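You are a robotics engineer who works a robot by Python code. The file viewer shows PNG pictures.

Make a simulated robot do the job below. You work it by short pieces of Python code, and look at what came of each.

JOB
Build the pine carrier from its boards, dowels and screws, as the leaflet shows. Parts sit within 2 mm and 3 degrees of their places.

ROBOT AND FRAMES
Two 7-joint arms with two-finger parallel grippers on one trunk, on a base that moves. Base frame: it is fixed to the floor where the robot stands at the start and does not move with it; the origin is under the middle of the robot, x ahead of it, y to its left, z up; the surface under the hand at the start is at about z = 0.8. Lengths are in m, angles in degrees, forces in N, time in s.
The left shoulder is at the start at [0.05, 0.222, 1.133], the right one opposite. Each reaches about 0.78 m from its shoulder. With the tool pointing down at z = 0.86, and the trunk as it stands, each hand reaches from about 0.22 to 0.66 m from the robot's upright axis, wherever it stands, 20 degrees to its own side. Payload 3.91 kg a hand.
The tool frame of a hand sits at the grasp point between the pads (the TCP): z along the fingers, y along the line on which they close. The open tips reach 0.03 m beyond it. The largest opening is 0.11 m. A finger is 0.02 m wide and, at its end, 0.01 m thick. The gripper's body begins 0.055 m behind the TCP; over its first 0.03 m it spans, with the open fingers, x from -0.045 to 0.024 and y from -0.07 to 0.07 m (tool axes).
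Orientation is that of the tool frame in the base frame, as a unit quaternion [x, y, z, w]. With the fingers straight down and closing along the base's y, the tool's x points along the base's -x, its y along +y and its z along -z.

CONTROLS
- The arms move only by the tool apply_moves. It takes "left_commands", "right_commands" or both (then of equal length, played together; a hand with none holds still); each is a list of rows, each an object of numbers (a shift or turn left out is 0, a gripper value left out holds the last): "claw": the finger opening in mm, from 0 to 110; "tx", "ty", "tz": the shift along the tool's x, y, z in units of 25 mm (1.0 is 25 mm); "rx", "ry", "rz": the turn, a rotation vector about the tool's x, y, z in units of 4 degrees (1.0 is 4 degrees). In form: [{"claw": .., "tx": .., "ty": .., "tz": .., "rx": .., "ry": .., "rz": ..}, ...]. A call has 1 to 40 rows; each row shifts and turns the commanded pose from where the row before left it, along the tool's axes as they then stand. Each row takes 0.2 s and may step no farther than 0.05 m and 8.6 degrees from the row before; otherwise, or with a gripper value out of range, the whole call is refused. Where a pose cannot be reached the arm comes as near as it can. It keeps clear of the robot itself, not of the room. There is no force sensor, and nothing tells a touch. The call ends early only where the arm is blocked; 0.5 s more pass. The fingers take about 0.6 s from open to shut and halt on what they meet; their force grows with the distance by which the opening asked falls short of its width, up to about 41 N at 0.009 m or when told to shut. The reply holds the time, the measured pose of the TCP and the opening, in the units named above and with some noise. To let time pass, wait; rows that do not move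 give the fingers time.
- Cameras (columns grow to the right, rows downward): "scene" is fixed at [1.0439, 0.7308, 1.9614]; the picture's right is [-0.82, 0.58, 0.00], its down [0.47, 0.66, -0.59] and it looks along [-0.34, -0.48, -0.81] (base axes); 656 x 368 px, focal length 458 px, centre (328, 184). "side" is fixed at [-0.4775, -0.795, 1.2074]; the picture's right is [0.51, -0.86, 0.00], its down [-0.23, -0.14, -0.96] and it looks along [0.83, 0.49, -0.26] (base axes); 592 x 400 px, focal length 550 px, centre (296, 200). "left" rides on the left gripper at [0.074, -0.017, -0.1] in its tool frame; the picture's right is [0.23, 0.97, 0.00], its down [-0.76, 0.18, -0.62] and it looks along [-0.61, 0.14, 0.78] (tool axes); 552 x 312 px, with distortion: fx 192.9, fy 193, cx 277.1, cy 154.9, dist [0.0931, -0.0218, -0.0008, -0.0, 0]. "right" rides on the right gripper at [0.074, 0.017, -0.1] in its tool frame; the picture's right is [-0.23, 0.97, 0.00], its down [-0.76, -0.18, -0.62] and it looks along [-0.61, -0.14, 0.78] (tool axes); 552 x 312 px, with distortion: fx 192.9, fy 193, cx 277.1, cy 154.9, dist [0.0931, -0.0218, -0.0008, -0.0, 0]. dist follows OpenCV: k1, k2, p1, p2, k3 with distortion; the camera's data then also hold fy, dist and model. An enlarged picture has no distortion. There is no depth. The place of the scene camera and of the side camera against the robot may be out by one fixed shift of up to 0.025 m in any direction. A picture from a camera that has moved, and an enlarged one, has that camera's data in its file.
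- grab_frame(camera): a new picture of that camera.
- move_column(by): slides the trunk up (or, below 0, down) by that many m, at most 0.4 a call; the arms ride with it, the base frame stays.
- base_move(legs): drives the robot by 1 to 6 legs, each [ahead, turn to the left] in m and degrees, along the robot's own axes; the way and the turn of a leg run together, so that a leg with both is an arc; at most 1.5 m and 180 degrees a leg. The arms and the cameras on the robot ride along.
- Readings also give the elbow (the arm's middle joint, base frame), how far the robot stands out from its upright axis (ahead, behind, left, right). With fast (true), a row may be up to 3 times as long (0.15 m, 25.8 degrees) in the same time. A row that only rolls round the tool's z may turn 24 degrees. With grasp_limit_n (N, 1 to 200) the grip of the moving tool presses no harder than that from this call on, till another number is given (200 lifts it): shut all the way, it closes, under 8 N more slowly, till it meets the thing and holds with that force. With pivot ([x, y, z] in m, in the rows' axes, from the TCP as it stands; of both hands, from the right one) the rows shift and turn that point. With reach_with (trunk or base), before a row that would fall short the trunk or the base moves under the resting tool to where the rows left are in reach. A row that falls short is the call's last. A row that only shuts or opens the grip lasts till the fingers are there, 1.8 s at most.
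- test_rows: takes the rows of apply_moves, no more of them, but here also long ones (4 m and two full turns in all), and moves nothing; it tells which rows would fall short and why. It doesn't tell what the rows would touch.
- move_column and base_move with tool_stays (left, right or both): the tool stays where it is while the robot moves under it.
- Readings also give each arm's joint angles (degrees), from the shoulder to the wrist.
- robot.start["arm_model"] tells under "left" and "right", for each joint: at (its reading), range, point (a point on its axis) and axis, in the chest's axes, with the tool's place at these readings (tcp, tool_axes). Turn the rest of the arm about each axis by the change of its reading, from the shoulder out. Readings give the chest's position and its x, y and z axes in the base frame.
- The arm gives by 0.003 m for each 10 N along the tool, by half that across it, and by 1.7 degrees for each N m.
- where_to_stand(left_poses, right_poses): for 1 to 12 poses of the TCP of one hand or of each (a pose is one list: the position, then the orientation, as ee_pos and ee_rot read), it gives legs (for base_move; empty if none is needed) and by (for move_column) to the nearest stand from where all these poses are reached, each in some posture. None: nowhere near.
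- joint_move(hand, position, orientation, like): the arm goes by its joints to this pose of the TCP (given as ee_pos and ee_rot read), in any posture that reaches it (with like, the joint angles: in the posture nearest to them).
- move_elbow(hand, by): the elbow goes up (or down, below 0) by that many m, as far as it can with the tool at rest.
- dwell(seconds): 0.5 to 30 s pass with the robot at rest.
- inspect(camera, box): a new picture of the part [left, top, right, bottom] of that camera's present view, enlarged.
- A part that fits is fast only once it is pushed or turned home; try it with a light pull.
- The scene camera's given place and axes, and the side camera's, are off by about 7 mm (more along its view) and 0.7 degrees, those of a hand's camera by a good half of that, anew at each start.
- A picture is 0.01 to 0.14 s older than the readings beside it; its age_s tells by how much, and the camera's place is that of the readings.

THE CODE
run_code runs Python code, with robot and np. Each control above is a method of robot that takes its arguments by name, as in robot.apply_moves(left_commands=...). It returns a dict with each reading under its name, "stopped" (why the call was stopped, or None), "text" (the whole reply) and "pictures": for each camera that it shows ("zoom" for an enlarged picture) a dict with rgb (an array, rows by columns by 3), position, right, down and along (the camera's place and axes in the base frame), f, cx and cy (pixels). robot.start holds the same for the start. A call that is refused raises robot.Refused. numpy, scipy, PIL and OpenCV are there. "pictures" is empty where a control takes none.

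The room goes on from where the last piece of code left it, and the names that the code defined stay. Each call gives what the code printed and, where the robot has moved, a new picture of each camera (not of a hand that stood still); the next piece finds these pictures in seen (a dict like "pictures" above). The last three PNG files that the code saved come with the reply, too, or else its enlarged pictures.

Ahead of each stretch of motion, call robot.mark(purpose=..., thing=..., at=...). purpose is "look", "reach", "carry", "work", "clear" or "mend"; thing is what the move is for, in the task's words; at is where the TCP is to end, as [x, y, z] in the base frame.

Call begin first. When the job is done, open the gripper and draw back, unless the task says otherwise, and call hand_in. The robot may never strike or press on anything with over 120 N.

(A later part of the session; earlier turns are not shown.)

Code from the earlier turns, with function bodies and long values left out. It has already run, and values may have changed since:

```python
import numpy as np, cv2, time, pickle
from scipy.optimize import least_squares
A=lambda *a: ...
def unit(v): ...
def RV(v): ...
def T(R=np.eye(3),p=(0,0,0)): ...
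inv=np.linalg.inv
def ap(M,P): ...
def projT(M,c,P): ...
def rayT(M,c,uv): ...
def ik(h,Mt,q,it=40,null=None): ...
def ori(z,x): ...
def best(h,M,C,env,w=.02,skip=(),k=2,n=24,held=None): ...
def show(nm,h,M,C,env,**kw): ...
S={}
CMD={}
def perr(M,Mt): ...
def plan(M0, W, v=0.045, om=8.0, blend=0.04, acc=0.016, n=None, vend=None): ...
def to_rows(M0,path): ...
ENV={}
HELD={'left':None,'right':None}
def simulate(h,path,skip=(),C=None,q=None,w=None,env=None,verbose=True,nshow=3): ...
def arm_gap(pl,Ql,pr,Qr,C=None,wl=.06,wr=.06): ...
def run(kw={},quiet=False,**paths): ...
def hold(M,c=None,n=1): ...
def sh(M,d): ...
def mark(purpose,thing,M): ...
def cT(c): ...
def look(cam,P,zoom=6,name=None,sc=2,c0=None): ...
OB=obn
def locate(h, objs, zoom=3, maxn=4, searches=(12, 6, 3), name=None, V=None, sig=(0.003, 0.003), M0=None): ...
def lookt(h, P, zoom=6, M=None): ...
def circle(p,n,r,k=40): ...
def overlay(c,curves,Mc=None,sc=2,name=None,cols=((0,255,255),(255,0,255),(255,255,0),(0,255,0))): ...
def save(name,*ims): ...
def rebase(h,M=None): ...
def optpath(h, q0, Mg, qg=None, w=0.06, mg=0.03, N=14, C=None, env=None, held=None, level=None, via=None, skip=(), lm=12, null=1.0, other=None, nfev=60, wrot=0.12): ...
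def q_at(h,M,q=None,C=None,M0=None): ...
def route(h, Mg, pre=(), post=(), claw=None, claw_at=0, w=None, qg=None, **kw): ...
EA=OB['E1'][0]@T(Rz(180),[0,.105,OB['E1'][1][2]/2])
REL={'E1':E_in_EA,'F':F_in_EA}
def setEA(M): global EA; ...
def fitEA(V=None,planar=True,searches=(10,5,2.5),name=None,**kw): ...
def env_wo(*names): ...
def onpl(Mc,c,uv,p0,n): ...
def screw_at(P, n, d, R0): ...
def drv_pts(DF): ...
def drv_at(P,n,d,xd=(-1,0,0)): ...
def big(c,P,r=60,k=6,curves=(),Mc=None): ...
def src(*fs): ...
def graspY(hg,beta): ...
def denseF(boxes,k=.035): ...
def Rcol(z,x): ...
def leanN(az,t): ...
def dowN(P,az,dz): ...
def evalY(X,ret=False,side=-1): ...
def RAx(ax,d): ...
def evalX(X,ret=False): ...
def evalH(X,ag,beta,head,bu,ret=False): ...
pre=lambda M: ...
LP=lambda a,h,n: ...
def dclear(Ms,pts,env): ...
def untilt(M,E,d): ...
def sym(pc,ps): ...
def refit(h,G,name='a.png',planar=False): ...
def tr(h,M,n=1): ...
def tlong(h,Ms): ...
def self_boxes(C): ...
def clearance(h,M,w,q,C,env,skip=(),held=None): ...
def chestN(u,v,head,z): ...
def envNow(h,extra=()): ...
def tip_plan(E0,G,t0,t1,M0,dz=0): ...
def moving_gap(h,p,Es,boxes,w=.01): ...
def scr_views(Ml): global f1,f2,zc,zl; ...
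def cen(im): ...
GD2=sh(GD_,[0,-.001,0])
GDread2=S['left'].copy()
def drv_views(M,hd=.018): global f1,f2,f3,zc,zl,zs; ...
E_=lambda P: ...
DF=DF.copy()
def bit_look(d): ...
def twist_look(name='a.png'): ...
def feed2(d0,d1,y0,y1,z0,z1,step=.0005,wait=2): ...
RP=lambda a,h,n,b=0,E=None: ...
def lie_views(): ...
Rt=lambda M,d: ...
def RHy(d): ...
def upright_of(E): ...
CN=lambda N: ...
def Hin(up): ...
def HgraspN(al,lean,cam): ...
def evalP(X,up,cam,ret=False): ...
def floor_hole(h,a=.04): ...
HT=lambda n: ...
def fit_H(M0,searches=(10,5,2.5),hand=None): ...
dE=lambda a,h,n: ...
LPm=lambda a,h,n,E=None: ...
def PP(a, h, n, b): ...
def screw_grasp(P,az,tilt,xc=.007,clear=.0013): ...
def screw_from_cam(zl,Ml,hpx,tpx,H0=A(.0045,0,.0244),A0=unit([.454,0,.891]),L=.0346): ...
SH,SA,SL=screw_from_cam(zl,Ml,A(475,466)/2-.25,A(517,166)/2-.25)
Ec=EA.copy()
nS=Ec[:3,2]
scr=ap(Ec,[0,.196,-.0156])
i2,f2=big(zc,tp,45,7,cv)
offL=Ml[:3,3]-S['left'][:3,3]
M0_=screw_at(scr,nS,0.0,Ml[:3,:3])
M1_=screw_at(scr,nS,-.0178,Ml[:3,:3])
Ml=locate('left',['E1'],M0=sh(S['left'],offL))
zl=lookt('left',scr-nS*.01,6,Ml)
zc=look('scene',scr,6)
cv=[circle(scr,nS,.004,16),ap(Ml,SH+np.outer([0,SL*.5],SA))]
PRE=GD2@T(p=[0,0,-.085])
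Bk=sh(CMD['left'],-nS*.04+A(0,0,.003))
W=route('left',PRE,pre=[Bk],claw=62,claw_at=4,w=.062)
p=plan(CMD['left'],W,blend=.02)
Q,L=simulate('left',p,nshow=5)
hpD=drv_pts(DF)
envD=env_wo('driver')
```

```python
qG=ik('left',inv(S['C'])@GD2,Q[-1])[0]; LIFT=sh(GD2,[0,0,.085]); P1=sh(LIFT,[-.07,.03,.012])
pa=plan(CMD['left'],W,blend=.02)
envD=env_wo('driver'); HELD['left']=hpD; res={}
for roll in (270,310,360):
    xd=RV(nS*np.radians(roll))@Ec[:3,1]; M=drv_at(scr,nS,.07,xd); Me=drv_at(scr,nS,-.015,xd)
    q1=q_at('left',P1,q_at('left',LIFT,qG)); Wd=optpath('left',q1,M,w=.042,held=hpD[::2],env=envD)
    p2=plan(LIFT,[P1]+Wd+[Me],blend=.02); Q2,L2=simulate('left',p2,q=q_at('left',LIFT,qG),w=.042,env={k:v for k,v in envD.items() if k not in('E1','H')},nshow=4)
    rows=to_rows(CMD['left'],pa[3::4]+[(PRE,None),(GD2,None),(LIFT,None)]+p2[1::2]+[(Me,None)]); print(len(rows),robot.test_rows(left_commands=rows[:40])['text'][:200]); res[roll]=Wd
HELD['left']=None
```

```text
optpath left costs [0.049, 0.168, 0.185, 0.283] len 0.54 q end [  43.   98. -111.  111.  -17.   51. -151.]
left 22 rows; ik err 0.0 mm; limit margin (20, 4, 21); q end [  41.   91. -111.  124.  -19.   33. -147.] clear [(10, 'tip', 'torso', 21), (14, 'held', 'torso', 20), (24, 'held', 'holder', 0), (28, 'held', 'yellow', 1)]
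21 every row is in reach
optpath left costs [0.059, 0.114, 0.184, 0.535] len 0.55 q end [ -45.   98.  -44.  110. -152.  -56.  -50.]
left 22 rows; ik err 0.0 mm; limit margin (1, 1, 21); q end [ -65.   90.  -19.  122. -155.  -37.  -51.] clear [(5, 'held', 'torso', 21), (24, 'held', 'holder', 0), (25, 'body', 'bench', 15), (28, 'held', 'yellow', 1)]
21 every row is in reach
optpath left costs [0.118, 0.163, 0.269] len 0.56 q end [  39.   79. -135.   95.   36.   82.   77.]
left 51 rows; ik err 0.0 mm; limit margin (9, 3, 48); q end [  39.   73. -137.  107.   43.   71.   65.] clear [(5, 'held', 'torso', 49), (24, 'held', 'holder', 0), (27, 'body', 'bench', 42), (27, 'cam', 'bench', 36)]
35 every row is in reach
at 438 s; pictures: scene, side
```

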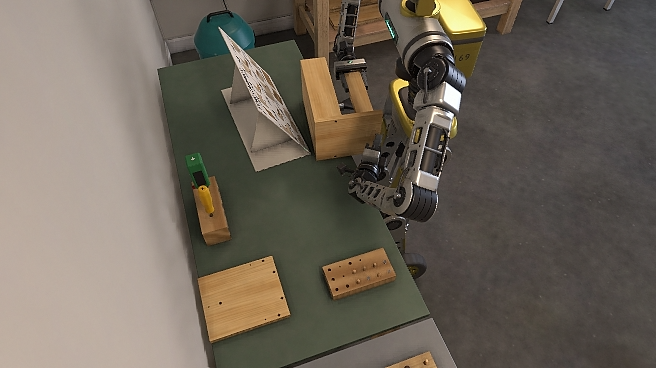

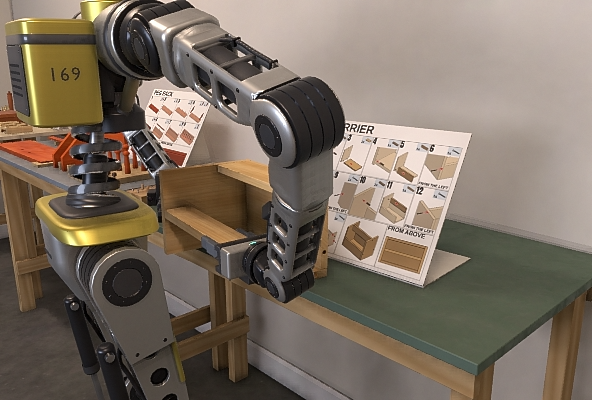

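```python
mark('clear','screw',Bk)
run(left=hold(CMD['left'],16),quiet=True)
mark('reach','driver',GD2)
run(left=pa)
print('reading - expected',(S['left'][:3,3]-(GDread2[:3,3] if GDread2.ndim==2 else GDread2)+GD2[:3,2]*.085)*1e3)
fitEA(lie_views(),planar=True,searches=(8,4,2.5)); print(perr(EA,Ec)); Ec=EA.copy(); nS=Ec[:3,2]; scr=ap(Ec,[0,.196,-.0156])
zc=look('scene',scr,6); zs=look('side',scr-nS*.015,6); cv=[circle(scr,nS,.004,16),circle(scr-nS*.0195,nS,.004,12)]
zd=look('scene',[.8786,.124,.95],5); Dm=GD2@DF; 
save('a.png',np.hstack([big(zc,scr-nS*.01,40,8,cv)[0],big(zs,scr-nS*.015,40,8,cv)[0]]),overlay(zd,[ap(GD2,hpD)],sc=1.5))
```

```text
left joints allow a turn about the tool's z of : [140.0, -250.0]
left joints allow a turn about the tool's z of : [50.0, -300.0]
left [0.836  0.1242 1.0532] w 61.9 q [  95.   24. -102.   67. -105.   66. -124.] err mm [ 0.9  1.  -2.9] deg [0.7  0.31 0.01]
chest [0.1765 0.0571 1.2361] head -8.60 t 444.5
reading - expected [ 0.4402 -0.4699 -1.4505]
fit ['E1', 'F', 'S1', 'S2', 'H'] moved mm [0.61 1.82 0.  ] deg [ 0.    0.   -0.18] n 196 sd [0.1 0.1 0.  0.  0.  0.5]
   med px 0.74, share within 1 px 0.65
   End A centre [0.41   0.0641 0.8898] a [ 0. -0.  1.] n [-0.156 -0.988 -0.   ] psi 141.81
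(array([0.9189, 1.5366, 0.0008]), array([ 0.    ,  0.    , -0.1797]))
at 445 s; pictures: scene, right, left, side, a.png
```

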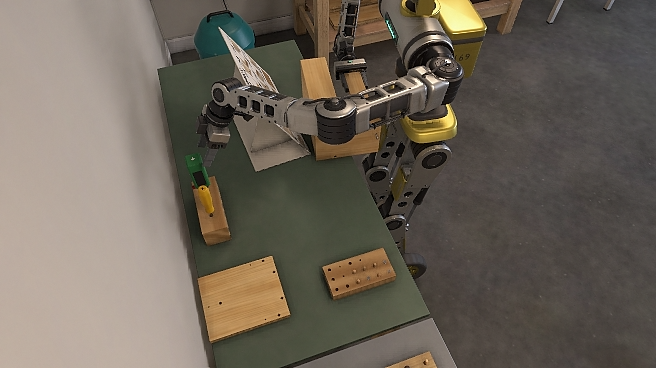

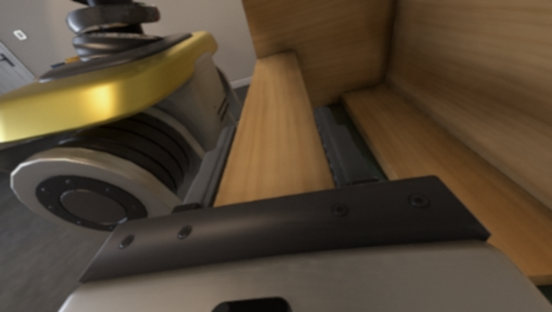

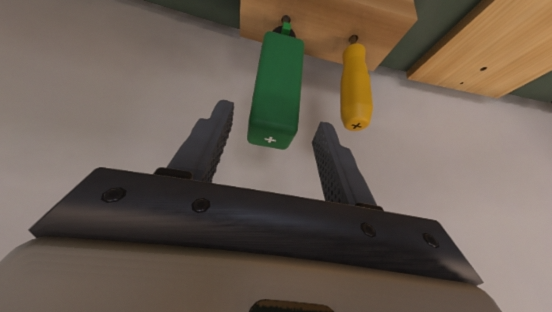

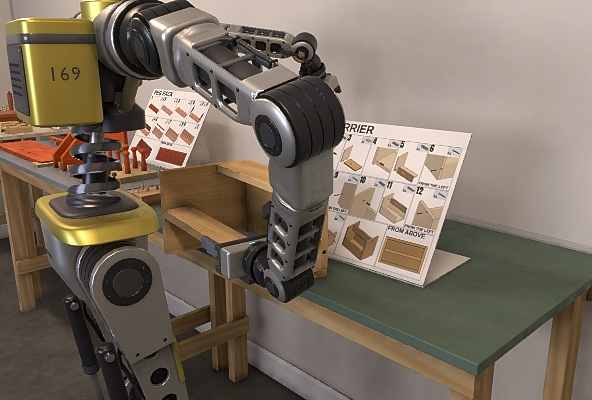

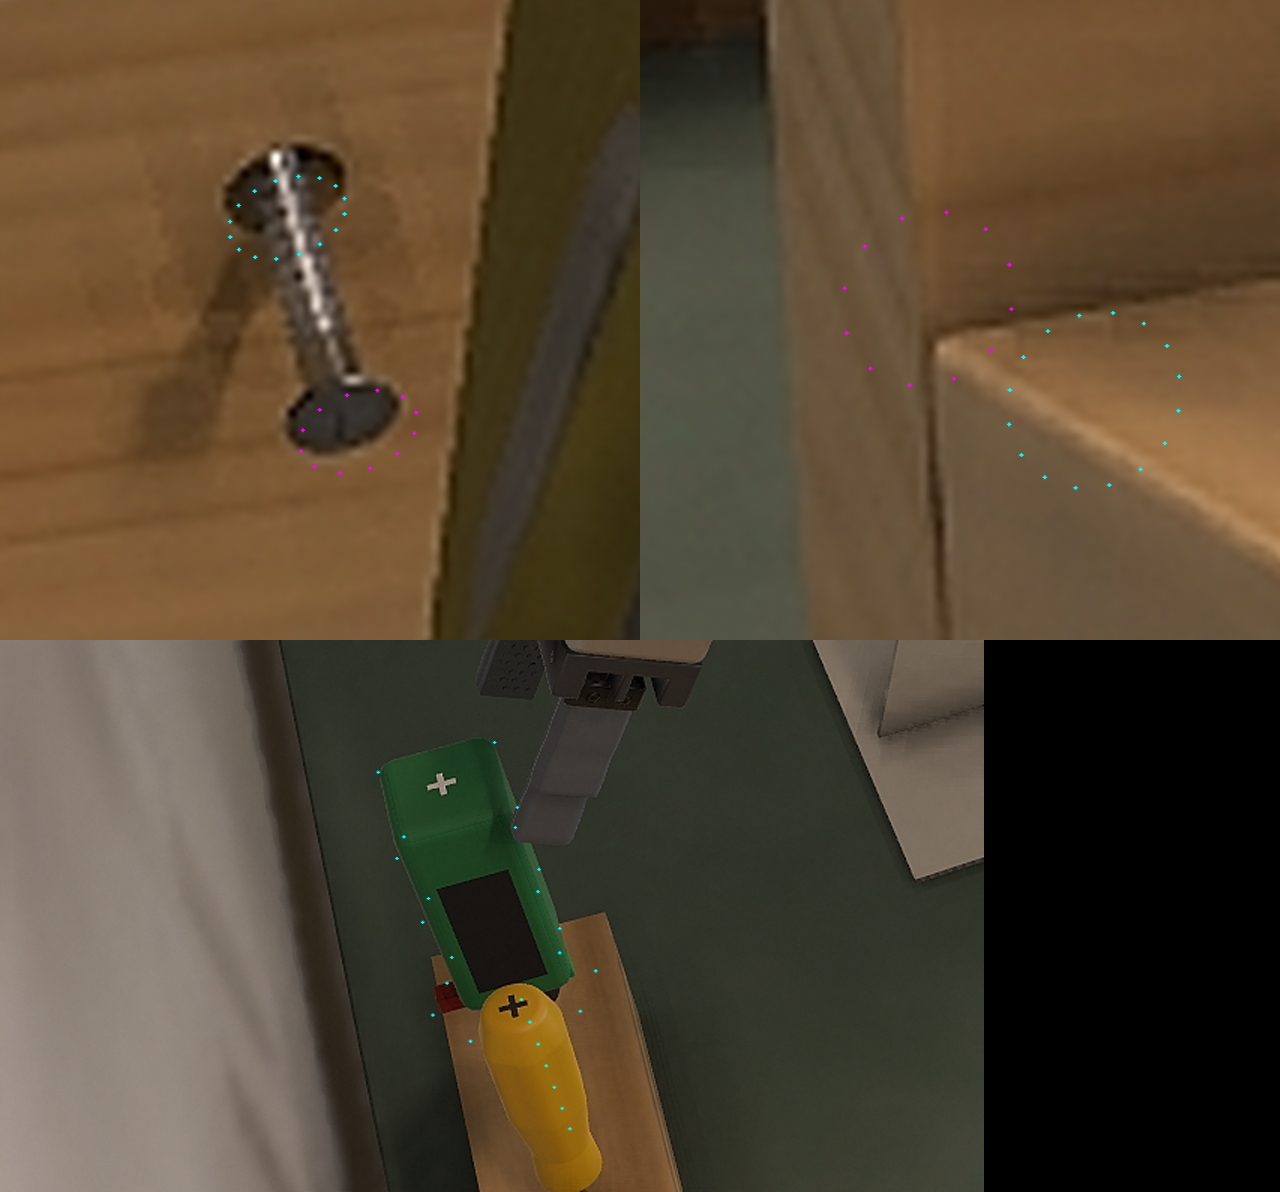

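```python
f1=big(zc,scr-nS*.01,40,8)[1]; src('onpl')
Ph=onpl(zc,f1([285,190]),.8898) if False else None
o_,r_=cT(zc)[:3,3],rayT(cT(zc),zc,f1([285,190])); 
r_=np.ravel(r_[-1] if isinstance(r_,tuple) else r_); Ph=o_+r_*(.8898-o_[2])/r_[2]; print('hole',ap(inv(Ec),Ph)*1e3)
Ec=sh(Ec,nS*ap(inv(Ec),Ph)[2]+nS*.0156); setEA(Ec); ENV.update({k:OB[k] for k in REL}); scr=ap(Ec,[0,.196,-.0156]); zc_head=(zc,f1([343,415]))
GDr=GDread2[:3,3] if GDread2.ndim==2 else GDread2
G=sh(GD2,[-.0003,.0003,.001])
run(left=plan(CMD['left'],[G],v=.03,acc=.01,vend=.007)); print('reading-old',(S['left'][:3,3]-GDr)*1e3)
run(left=hold(G,0)); GDread3=S['left'].copy(); print('reading-old',(S['left'][:3,3]-GDr)*1e3); assert abs(S['leftw']-.042)<.002
ENV.pop('driver'); HELD['left']=hpD; GD3=G
mark('carry','driver',drv_at(scr,nS,.02,A(0,0,1)))
run(left=plan(G,[sh(G,[0,0,.085])],v=.03,acc=.008))
```

```text
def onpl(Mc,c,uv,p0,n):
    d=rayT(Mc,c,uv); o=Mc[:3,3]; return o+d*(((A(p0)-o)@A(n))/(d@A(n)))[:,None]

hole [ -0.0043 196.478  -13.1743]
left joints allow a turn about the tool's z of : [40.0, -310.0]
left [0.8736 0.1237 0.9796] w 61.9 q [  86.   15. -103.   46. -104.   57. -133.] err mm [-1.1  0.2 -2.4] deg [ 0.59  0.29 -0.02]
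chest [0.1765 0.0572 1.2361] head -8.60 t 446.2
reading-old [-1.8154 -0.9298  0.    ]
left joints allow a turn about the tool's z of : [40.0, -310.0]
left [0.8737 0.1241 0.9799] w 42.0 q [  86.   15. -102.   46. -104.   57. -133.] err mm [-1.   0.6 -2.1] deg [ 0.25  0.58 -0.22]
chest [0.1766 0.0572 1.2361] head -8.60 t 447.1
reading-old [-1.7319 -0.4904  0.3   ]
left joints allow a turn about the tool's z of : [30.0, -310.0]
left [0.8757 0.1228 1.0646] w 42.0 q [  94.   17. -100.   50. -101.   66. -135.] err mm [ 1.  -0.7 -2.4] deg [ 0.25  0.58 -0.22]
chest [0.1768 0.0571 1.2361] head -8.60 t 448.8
at 449 s; pictures: scene, right, left, side
```

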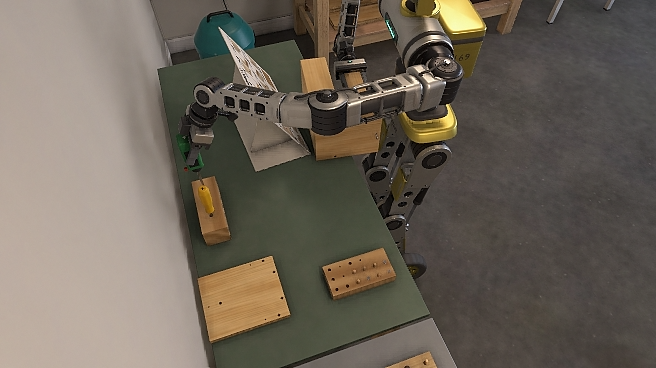

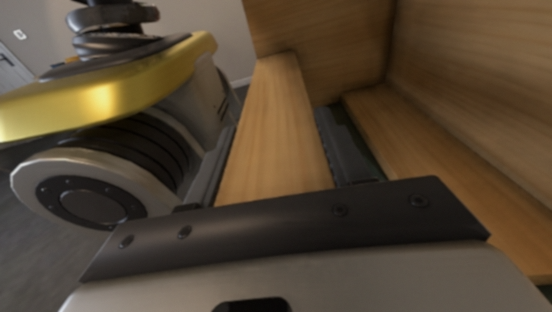

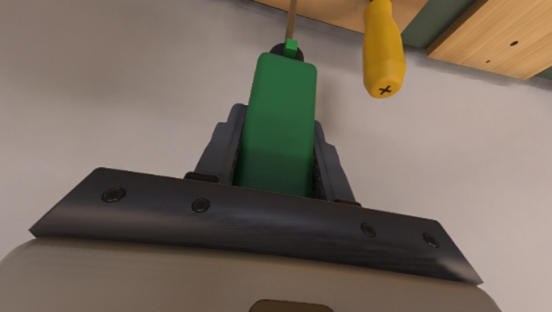

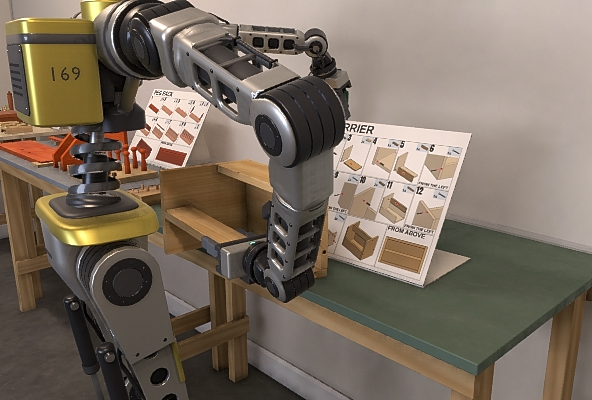

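```python
XD=RV(nS*np.radians(265))@Ec[:3,1]; P1=sh(CMD['left'],[-.07,.03,.012])
M=drv_at(scr,nS,.085,XD); M45=drv_at(scr,nS,.045,XD)
W=route('left',M,pre=[P1],post=[M45],w=.042,held=hpD[::2],qg=[43,98,-111,111,-17,51,-146])
p=plan(CMD['left'],W,blend=.02,vend=.008); Q,L=simulate('left',p,nshow=6); print(arm_gap(p,Q,[(S['right'],None)],[S['rightq']]))
t=robot.test_rows(left_commands=to_rows(CMD['left'],p))['text']; print(t); assert 'every' in t and L[0][0]>.008
run(left=p)
drv_views(S['left'],.0195)
```

```text
optpath left costs [0.049] len 0.54 q end [  45.   97. -111.  108.  -19.   55. -144.]
left 22 rows; ik err 0.0 mm; limit margin (29, 7, 19); q end [  43.   96. -110.  115.  -20.   47. -142.] clear [(26, 'held', 'holder', 0), (28, 'held', 'yellow', 1), (29, 'held', 'torso', 21), (34, 'box', 'pins', 16), (42, 'box', 'block', 16), (44, 'held', 'bench', 16)]
(0.398, 'tip', 'tip', 14)
every row is in reach
left joints allow a turn about the tool's z of : [30.0, -310.0]
left [0.3558 0.3106 0.8967] w 42.0 q [  40.   97. -106.  115.  -22.   48. -140.] err mm [-1.2  2.   1.9] deg [ 0.42  0.55 -0.43]
chest [0.1763 0.0574 1.2325] head -8.60 t 453.5
at 454 s; pictures: scene, left, side, a.png
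```

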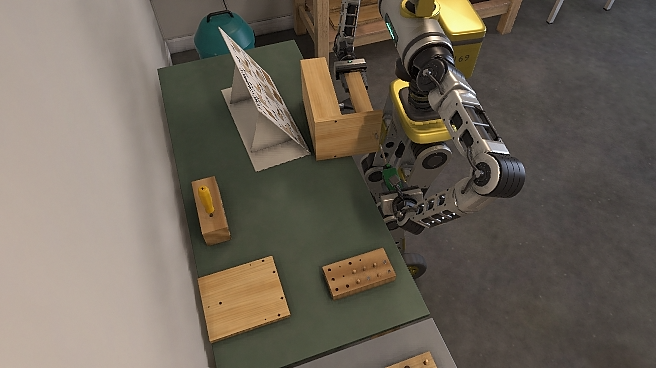

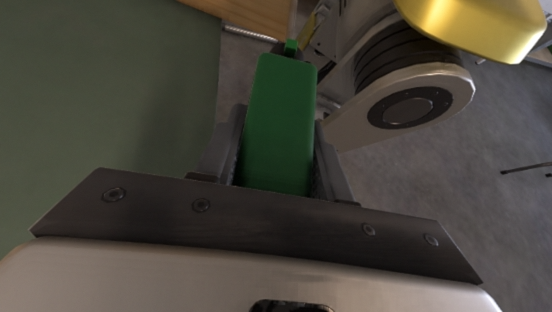

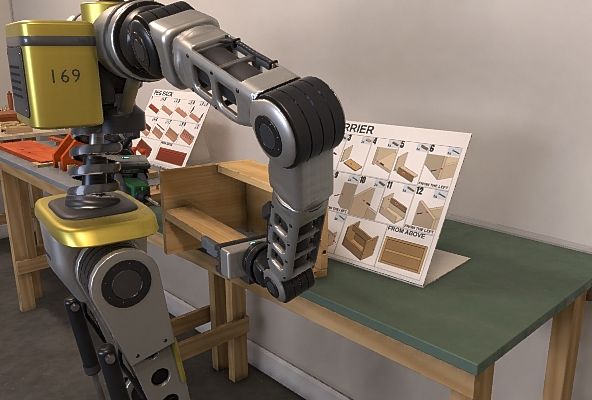

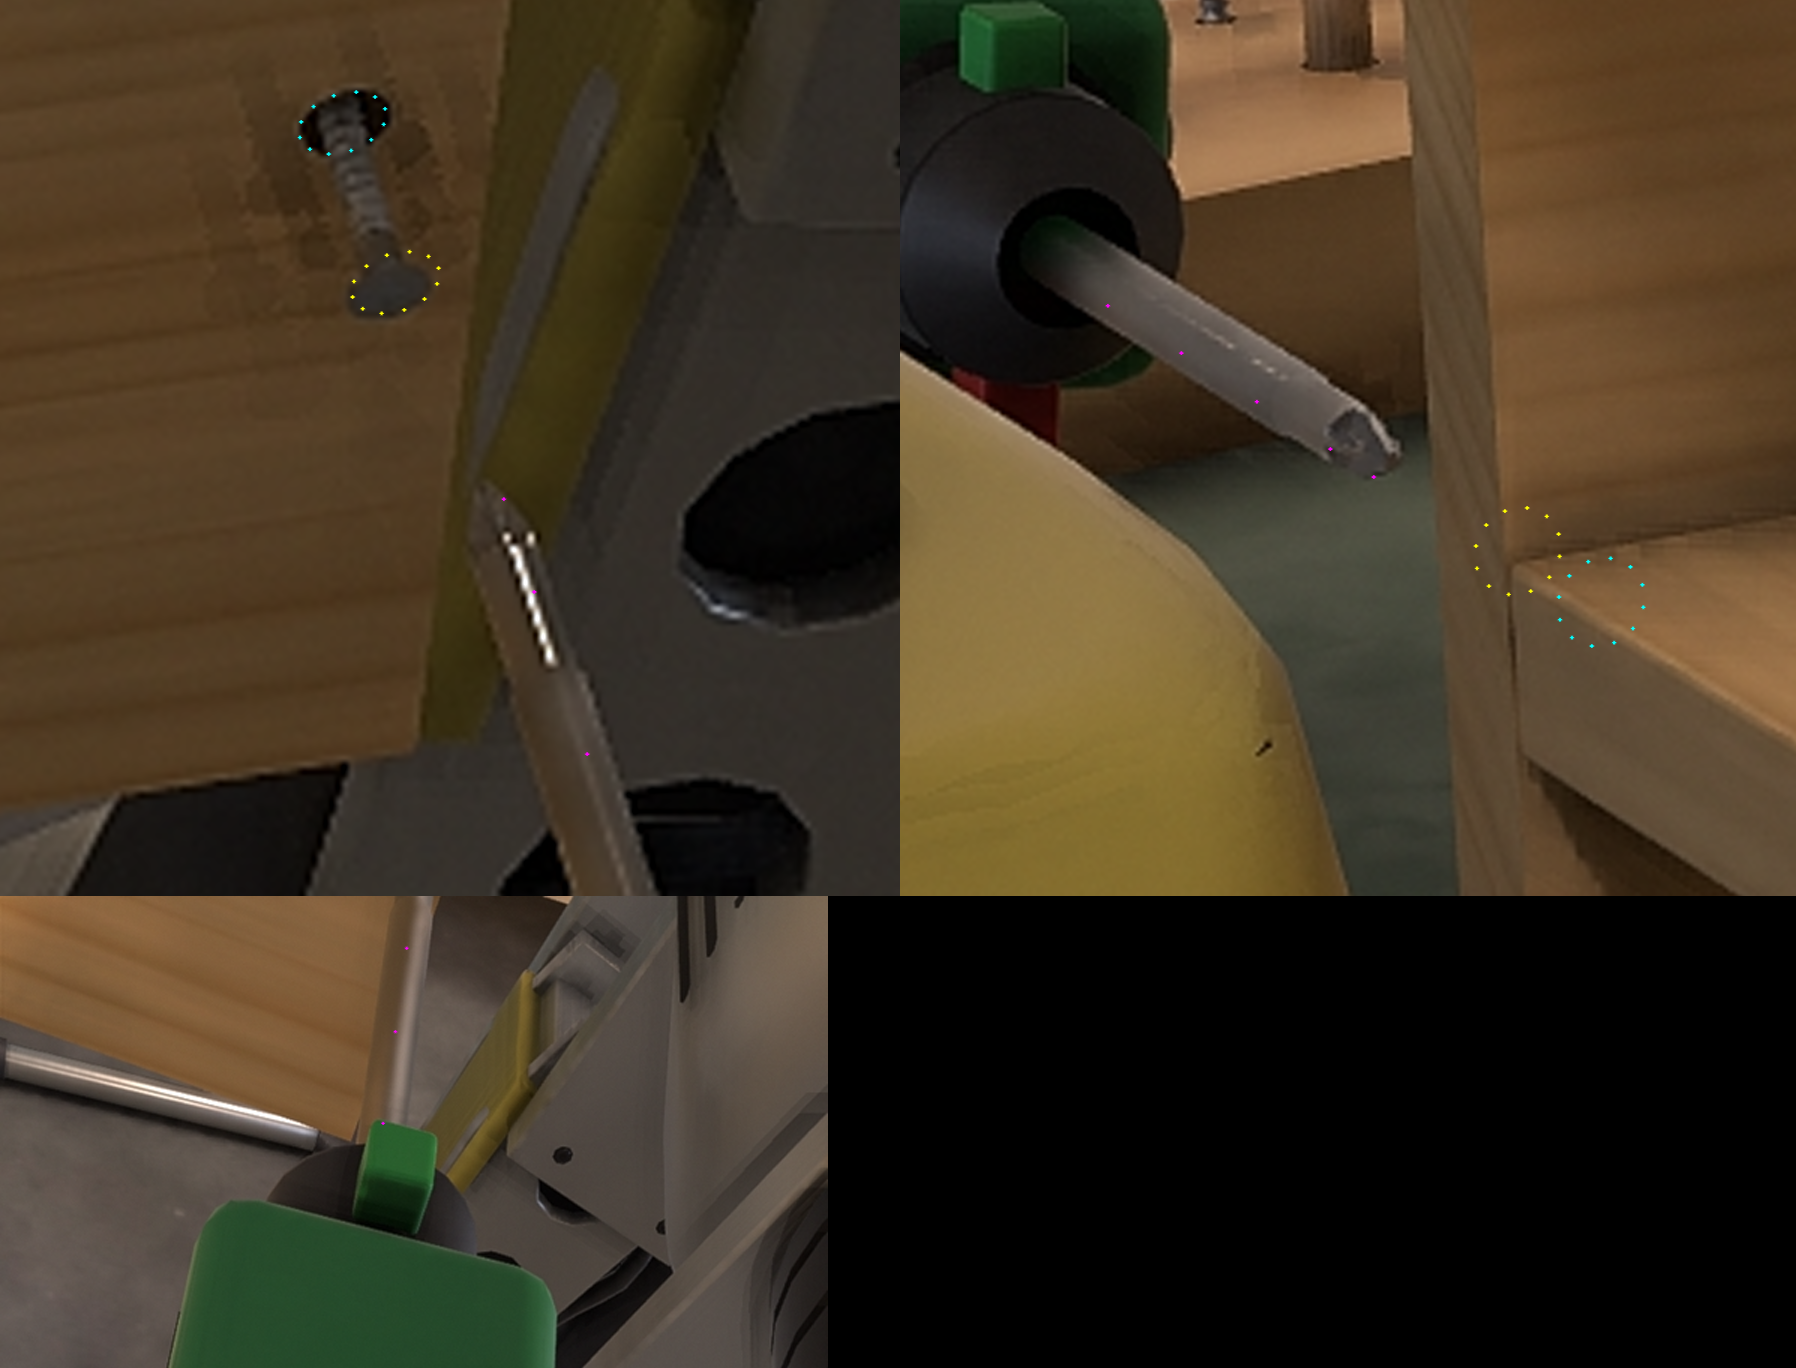

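```python
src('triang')
cn=ap(Ec,[.009,.2095,0]); uv=projT(cT(zs),zs,cn)[0]; print('side corner pred-obs px',uv-f2([614,566]))
def tri(obs):
    def f(P): return np.concatenate([(projT(cT(c),c,P)[0]-u) for c,u in obs])
    s=least_squares(f,scr,x_scale=.001); return s.x,s.fun
Pt,r=tri([(zc,f1([483,481])),(zs,f2([492,461]))]); print('tip',(ap(inv(Ec),Pt)*1e3).round(2),r.round(1))
# shaft direction: planes from both cameras
def pl(c,u1,u2): Mc=cT(c); d=rayT(Mc,c,A([u1,u2])); return unit(np.cross(d[0],d[1]))
ax=unit(np.cross(pl(zc,f1([504,550]),f1([613,890])),pl(zs,f2([450,433]),f2([160,250])))); ax*=np.sign(ax@nS); print('axis',(Ec[:3,:3].T@ax).round(4),'cmd-read axis',(Ec[:3,:3].T@(S['left']@DF)[:3,2]).round(4))
for dz in (0,-.0005,-.001):
    Hh=onpl(cT(zc),zc,A([f1([388,290])]),[0,0,.8898+dz],[0,0,1])[0]; print('head',(ap(inv(Ec),Hh)*1e3).round(2))
print('hole',(ap(inv(Ec),onpl(cT(zc),zc,A([f1([345,122])]),[0,0,.8898],[0,0,1])[0])*1e3).round(2))
```

```text
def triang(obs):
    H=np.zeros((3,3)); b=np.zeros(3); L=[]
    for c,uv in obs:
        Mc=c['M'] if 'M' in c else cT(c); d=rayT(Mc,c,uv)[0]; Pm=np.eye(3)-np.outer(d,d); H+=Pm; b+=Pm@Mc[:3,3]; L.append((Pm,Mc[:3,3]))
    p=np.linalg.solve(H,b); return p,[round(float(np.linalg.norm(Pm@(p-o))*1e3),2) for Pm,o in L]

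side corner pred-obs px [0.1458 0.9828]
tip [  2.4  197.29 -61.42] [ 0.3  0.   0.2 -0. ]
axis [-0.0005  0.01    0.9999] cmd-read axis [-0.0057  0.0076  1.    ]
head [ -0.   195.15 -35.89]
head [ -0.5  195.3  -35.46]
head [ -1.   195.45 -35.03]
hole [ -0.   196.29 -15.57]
at 454 s; pictures: none, as the robot has not moved
```

```python
DFg=DF.copy()
Pt2=ap(Ec,[.002,.1971,-.0612]); DF=inv(CMD['left'])@T(ori(ax,XD),Pt2); hd=ap(Ec,[-.0004,.1953,-.0355])
M3=drv_at(hd,nS,.003,XD); L0_=S['left'].copy(); C0_=CMD['left'].copy()
mark('work','screw',drv_at(scr,nS,0,XD))
run(left=plan(CMD['left'],[M3],acc=.005)); print('read moved',Ec[:3,:3].T@(ap(S['left'],DF[:3,3])-ap(L0_,DF[:3,3]))*1e3,'cmd',Ec[:3,:3].T@(ap(M3,DF[:3,3])-ap(C0_,DF[:3,3]))*1e3)
bit_look(-.003)
```

```text
left joints allow a turn about the tool's z of : [30.0, -310.0]
left [0.3531 0.2883 0.8957] w 42.0 q [  39.   95. -107.  119.  -22.   43. -139.] err mm [-0.4  2.2  3.4] deg [ 0.4   0.58 -0.47]
chest [0.1765 0.0573 1.2325] head -8.60 t 454.6
read moved [-0.8464 -2.4264 22.4636] cmd [-2.4 -1.8 22.7]
at 455 s; pictures: scene, left, side, a.png
```

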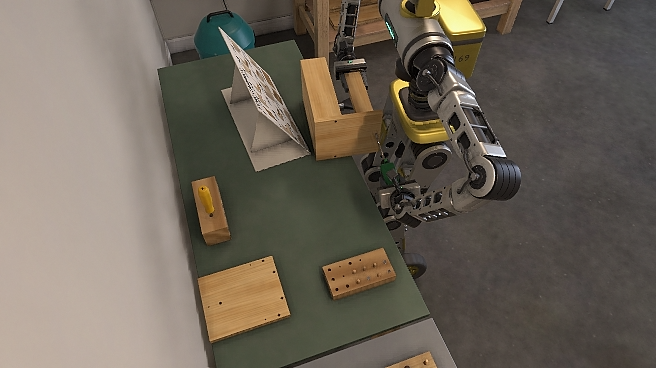

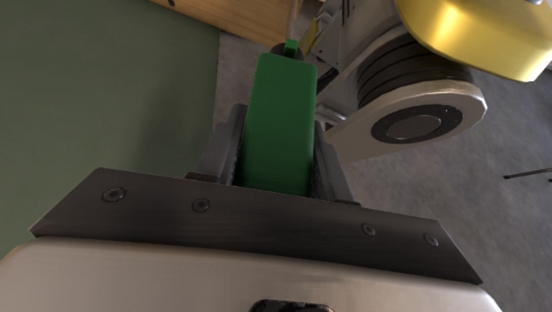

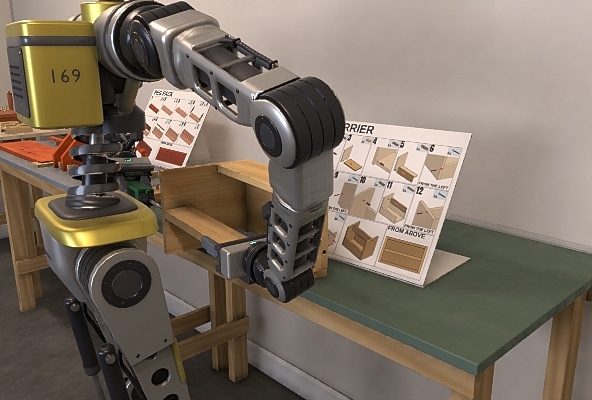

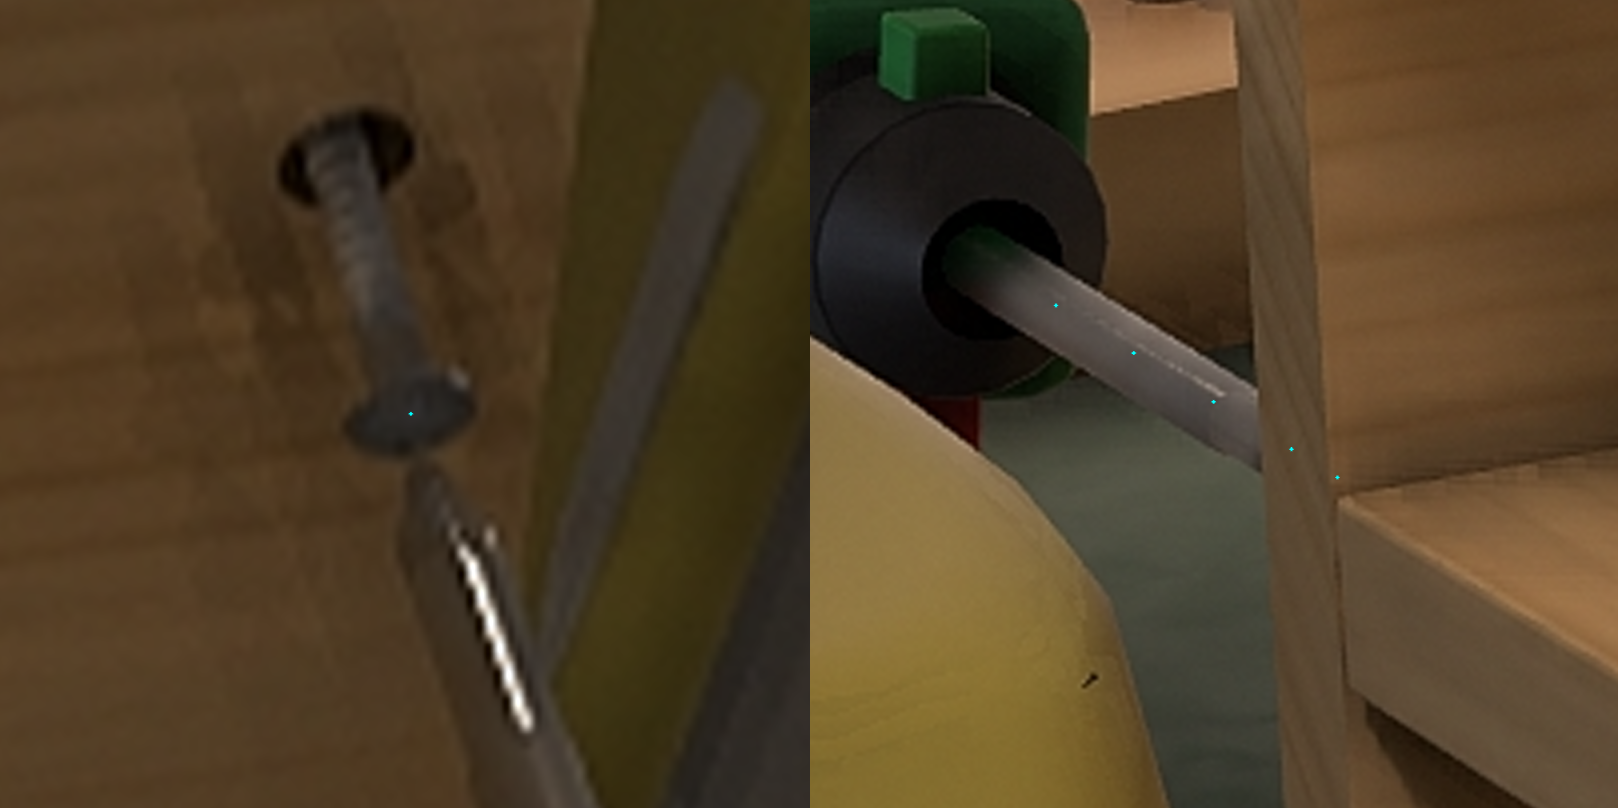

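```python
DS0=drv_at(hd,nS,0,XD); RH0=CMD['right'].copy(); dax=ap(Ec,[0,.165,0]); R0_=S['right'].copy(); L0_=sh(S['left'],nS*.003)
feed2(-.003,.003,0,0,0,0,step=.001,wait=0)
feed2(.003,.02,0,-.7,0,-.001,step=.0006,wait=1)
bit_look(.008)
```

```text
left joints allow a turn about the tool's z of : [30.0, -310.0]
right joints allow a turn about the tool's z of : [350.0, -10.0]
left [0.3529 0.2829 0.8944] w 42.0 q [  39.   94. -106.  119.  -22.   42. -138.] err mm [0.3 2.7 2.1] deg [ 0.4   0.58 -0.47]
right [ 0.2994 -0.1501  0.8903] w 57.9 q [  17.   75.  -91.  105.    1.   60. -164.] err mm [0.8 1.3 0.5] deg [-0.05 -0.06 -0.  ]
chest [0.1764 0.0574 1.2325] head -8.60 t 456.2
L moved 2.3428380225708363 R moved [0.0962 0.0272 0.    ]
left joints allow a turn about the tool's z of : [30.0, -310.0]
right joints allow a turn about the tool's z of : [350.0, -10.0]
left [0.3501 0.2705 0.8936] w 42.0 q [  39.   93. -106.  120.  -22.   40. -138.] err mm [0.2 7.1 2.3] deg [-0.16  0.95 -0.88]
right [ 0.297  -0.1535  0.8908] w 57.9 q [  17.   75.  -91.  104.    1.   61. -164.] err mm [-1.7 -2.1  0.9] deg [-0.01 -0.47  0.59]
chest [0.1762 0.0579 1.2325] head -8.60 t 462.1
L moved 15.0265311011249 R moved [-2.3706 -3.3735  0.5   ]
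at 462 s; pictures: scene, right, left, side, a.png
```

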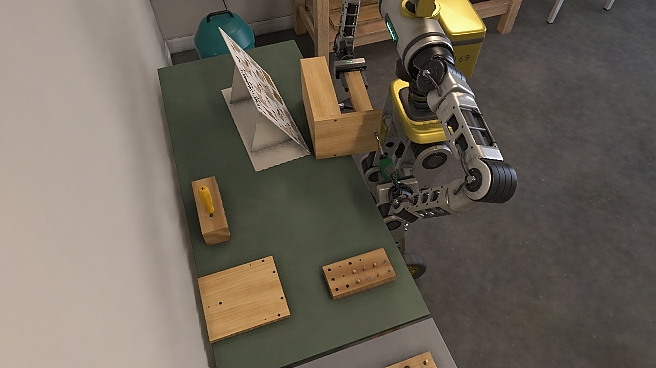

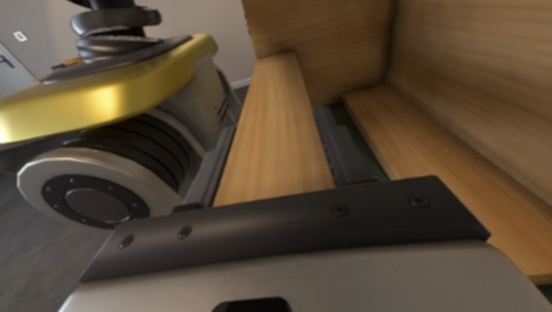

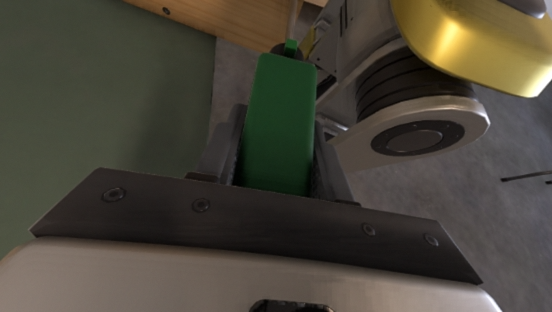

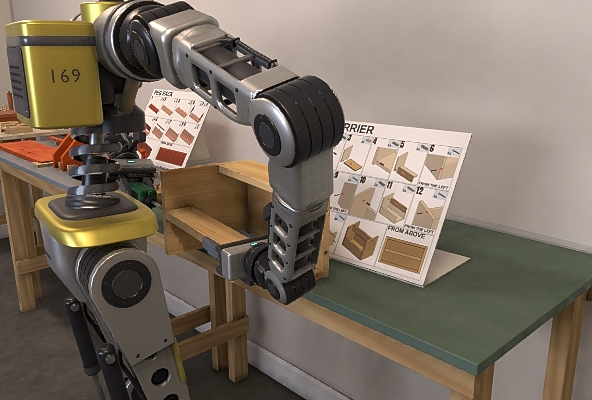

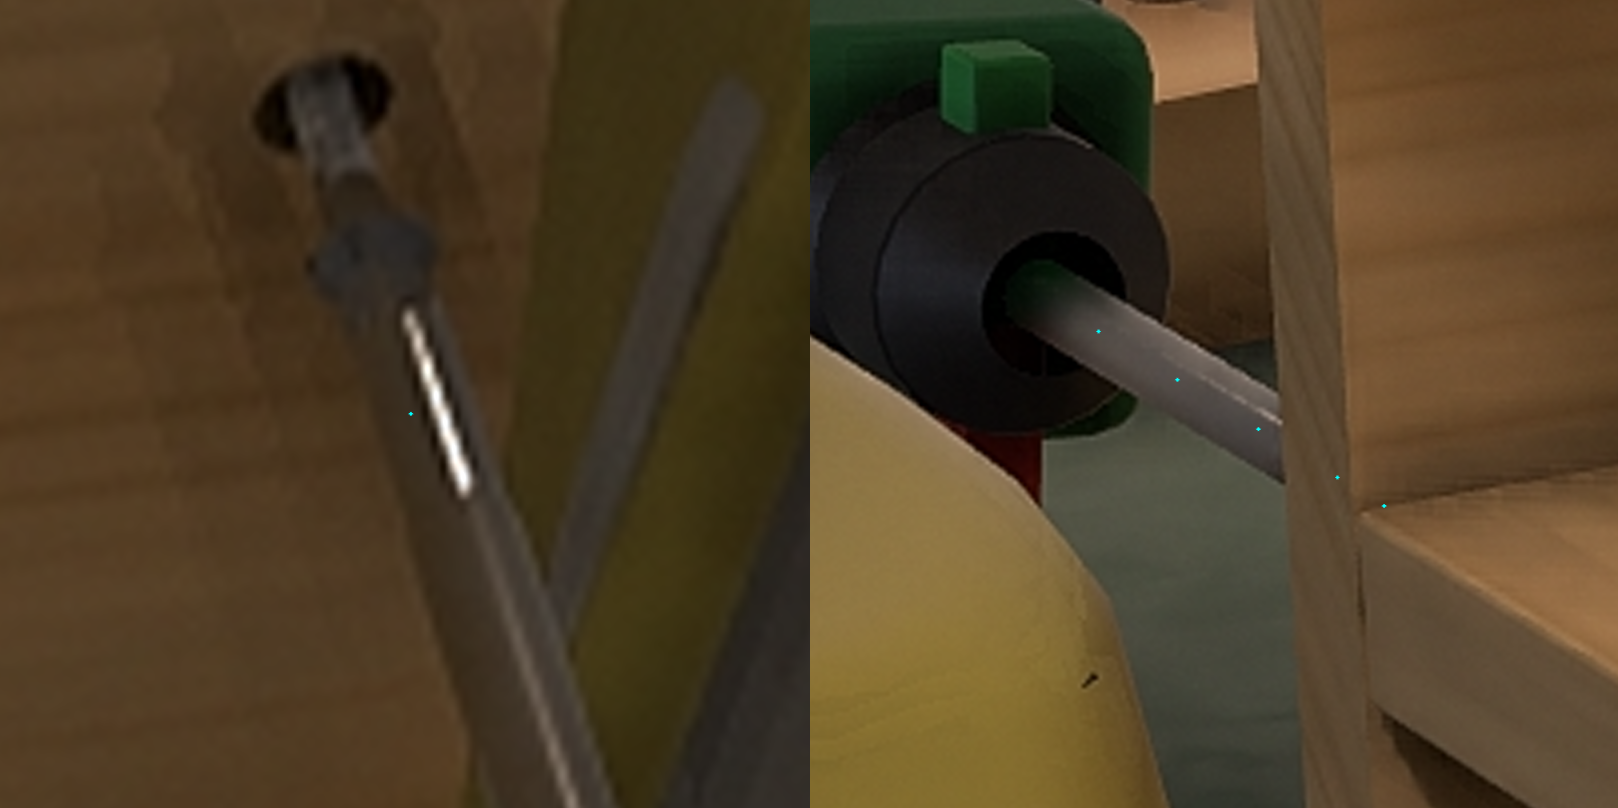

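```python
feed2(.02,.038,-.7,-1.1,-.001,-.0017,step=.0006,wait=1)
bit_look(.02)
```

```text
left joints allow a turn about the tool's z of : [30.0, -300.0]
right joints allow a turn about the tool's z of : [350.0, -10.0]
left [0.3488 0.2566 0.8931] w 42.0 q [  38.   92. -106.  123.  -24.   36. -135.] err mm [ 1.7 11.   2.5] deg [ 0.31  1.26 -0.6 ]
right [ 0.2969 -0.157   0.8904] w 57.9 q [  17.   76.  -91.  104.    1.   61. -165.] err mm [-1.7 -5.7  0.4] deg [-0.25 -1.29  0.87]
chest [0.1763 0.0579 1.2325] head -8.60 t 470.5
L moved 28.966985730539278 R moved [-2.4064 -6.9173  0.1   ]
at 471 s; pictures: scene, right, left, side, a.png
```

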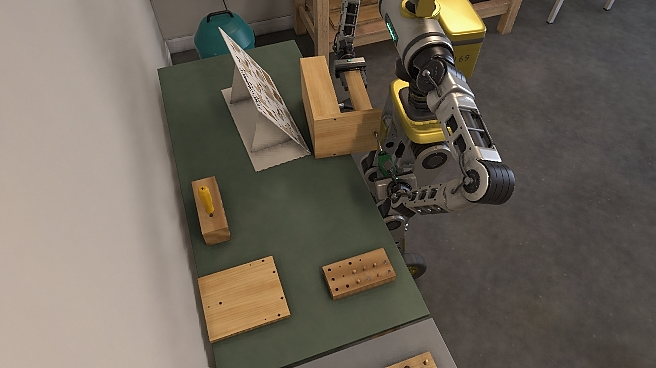

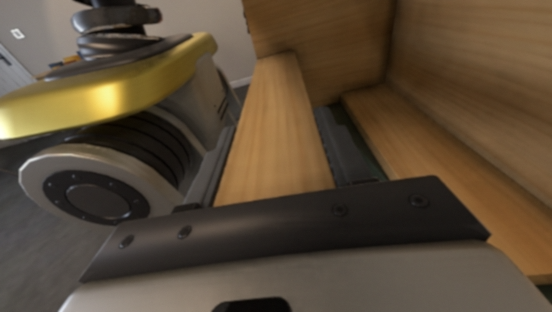

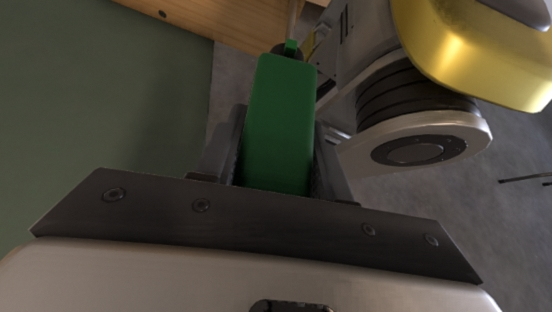

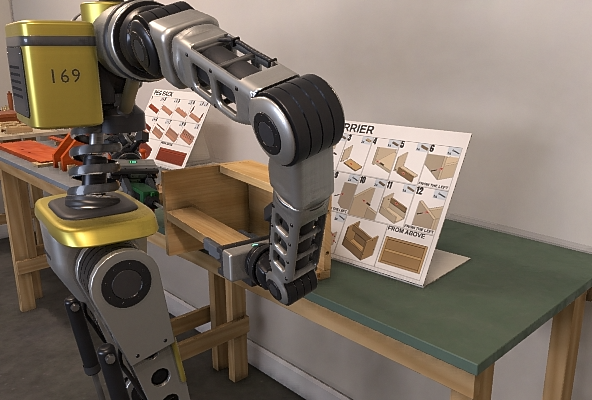

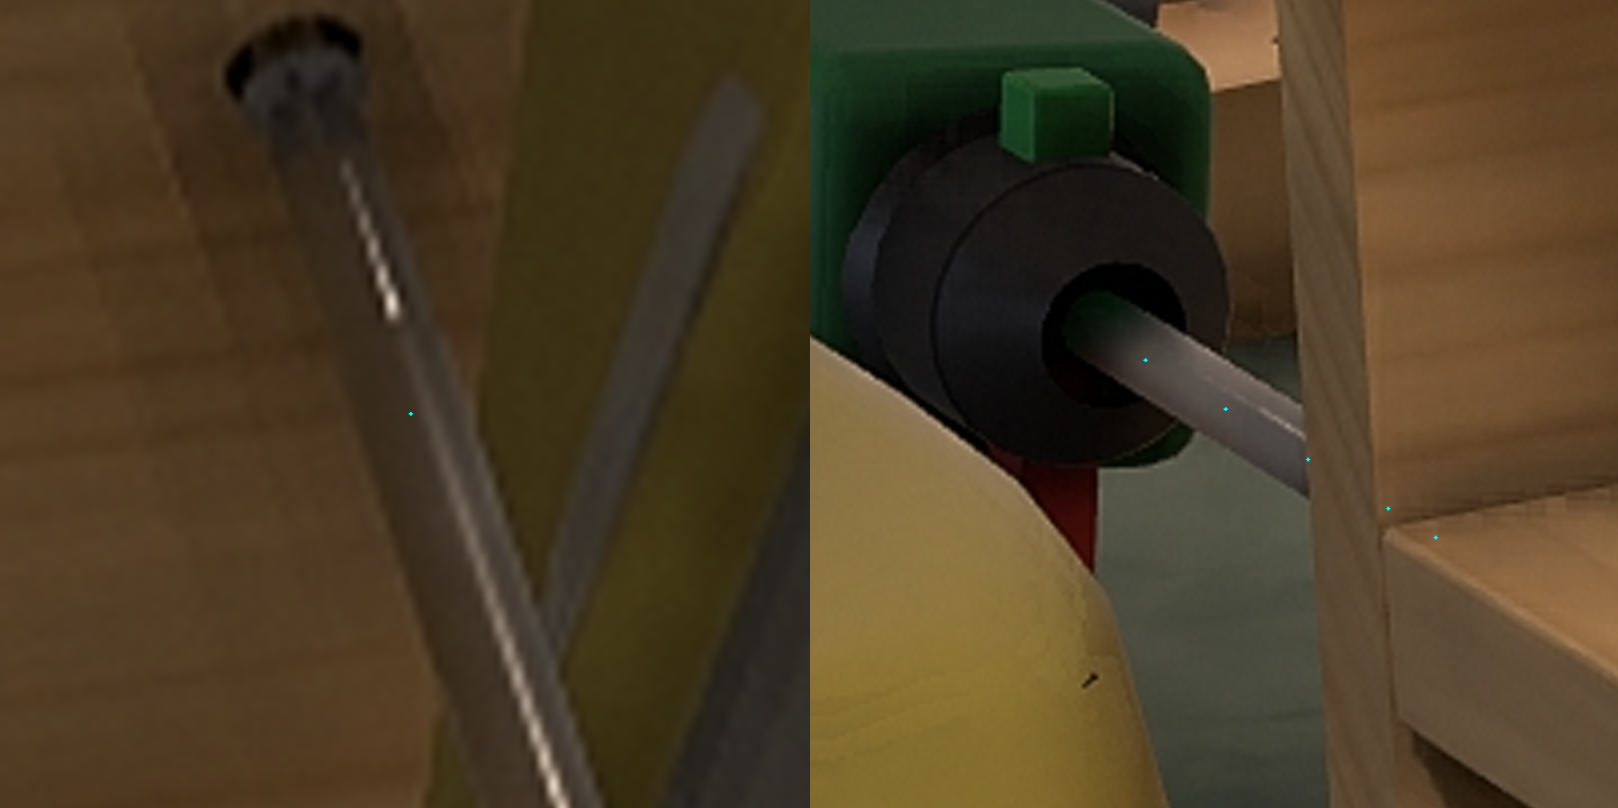

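```python
TWK=1.0
feed2(.038,.05,-1.1,-1.4,-.0017,-.0022,step=.0006,wait=4)
hd0=hd.copy(); hd=hd0+nS*.026; bit_look(0); hd=hd0
```

```text
left joints allow a turn about the tool's z of : [30.0, -300.0]
right joints allow a turn about the tool's z of : [350.0, -10.0]
left [0.3486 0.2508 0.8941] w 42.0 q [  38.   91. -106.  124.  -25.   35. -133.] err mm [ 3.3 17.   4. ] deg [ 0.85  1.88 -0.58]
right [ 0.2978 -0.161   0.8895] w 57.9 q [  17.   76.  -90.  104.    1.   62. -164.] err mm [-0.8 -9.7 -0.7] deg [-0.85 -1.81  1.18]
chest [0.1774 0.0569 1.232 ] head -8.59 t 477.5
L moved 34.805674110069155 R moved [ -1.4818 -10.9167  -0.8   ]
at 478 s; pictures: scene, right, left, side, a.png
```

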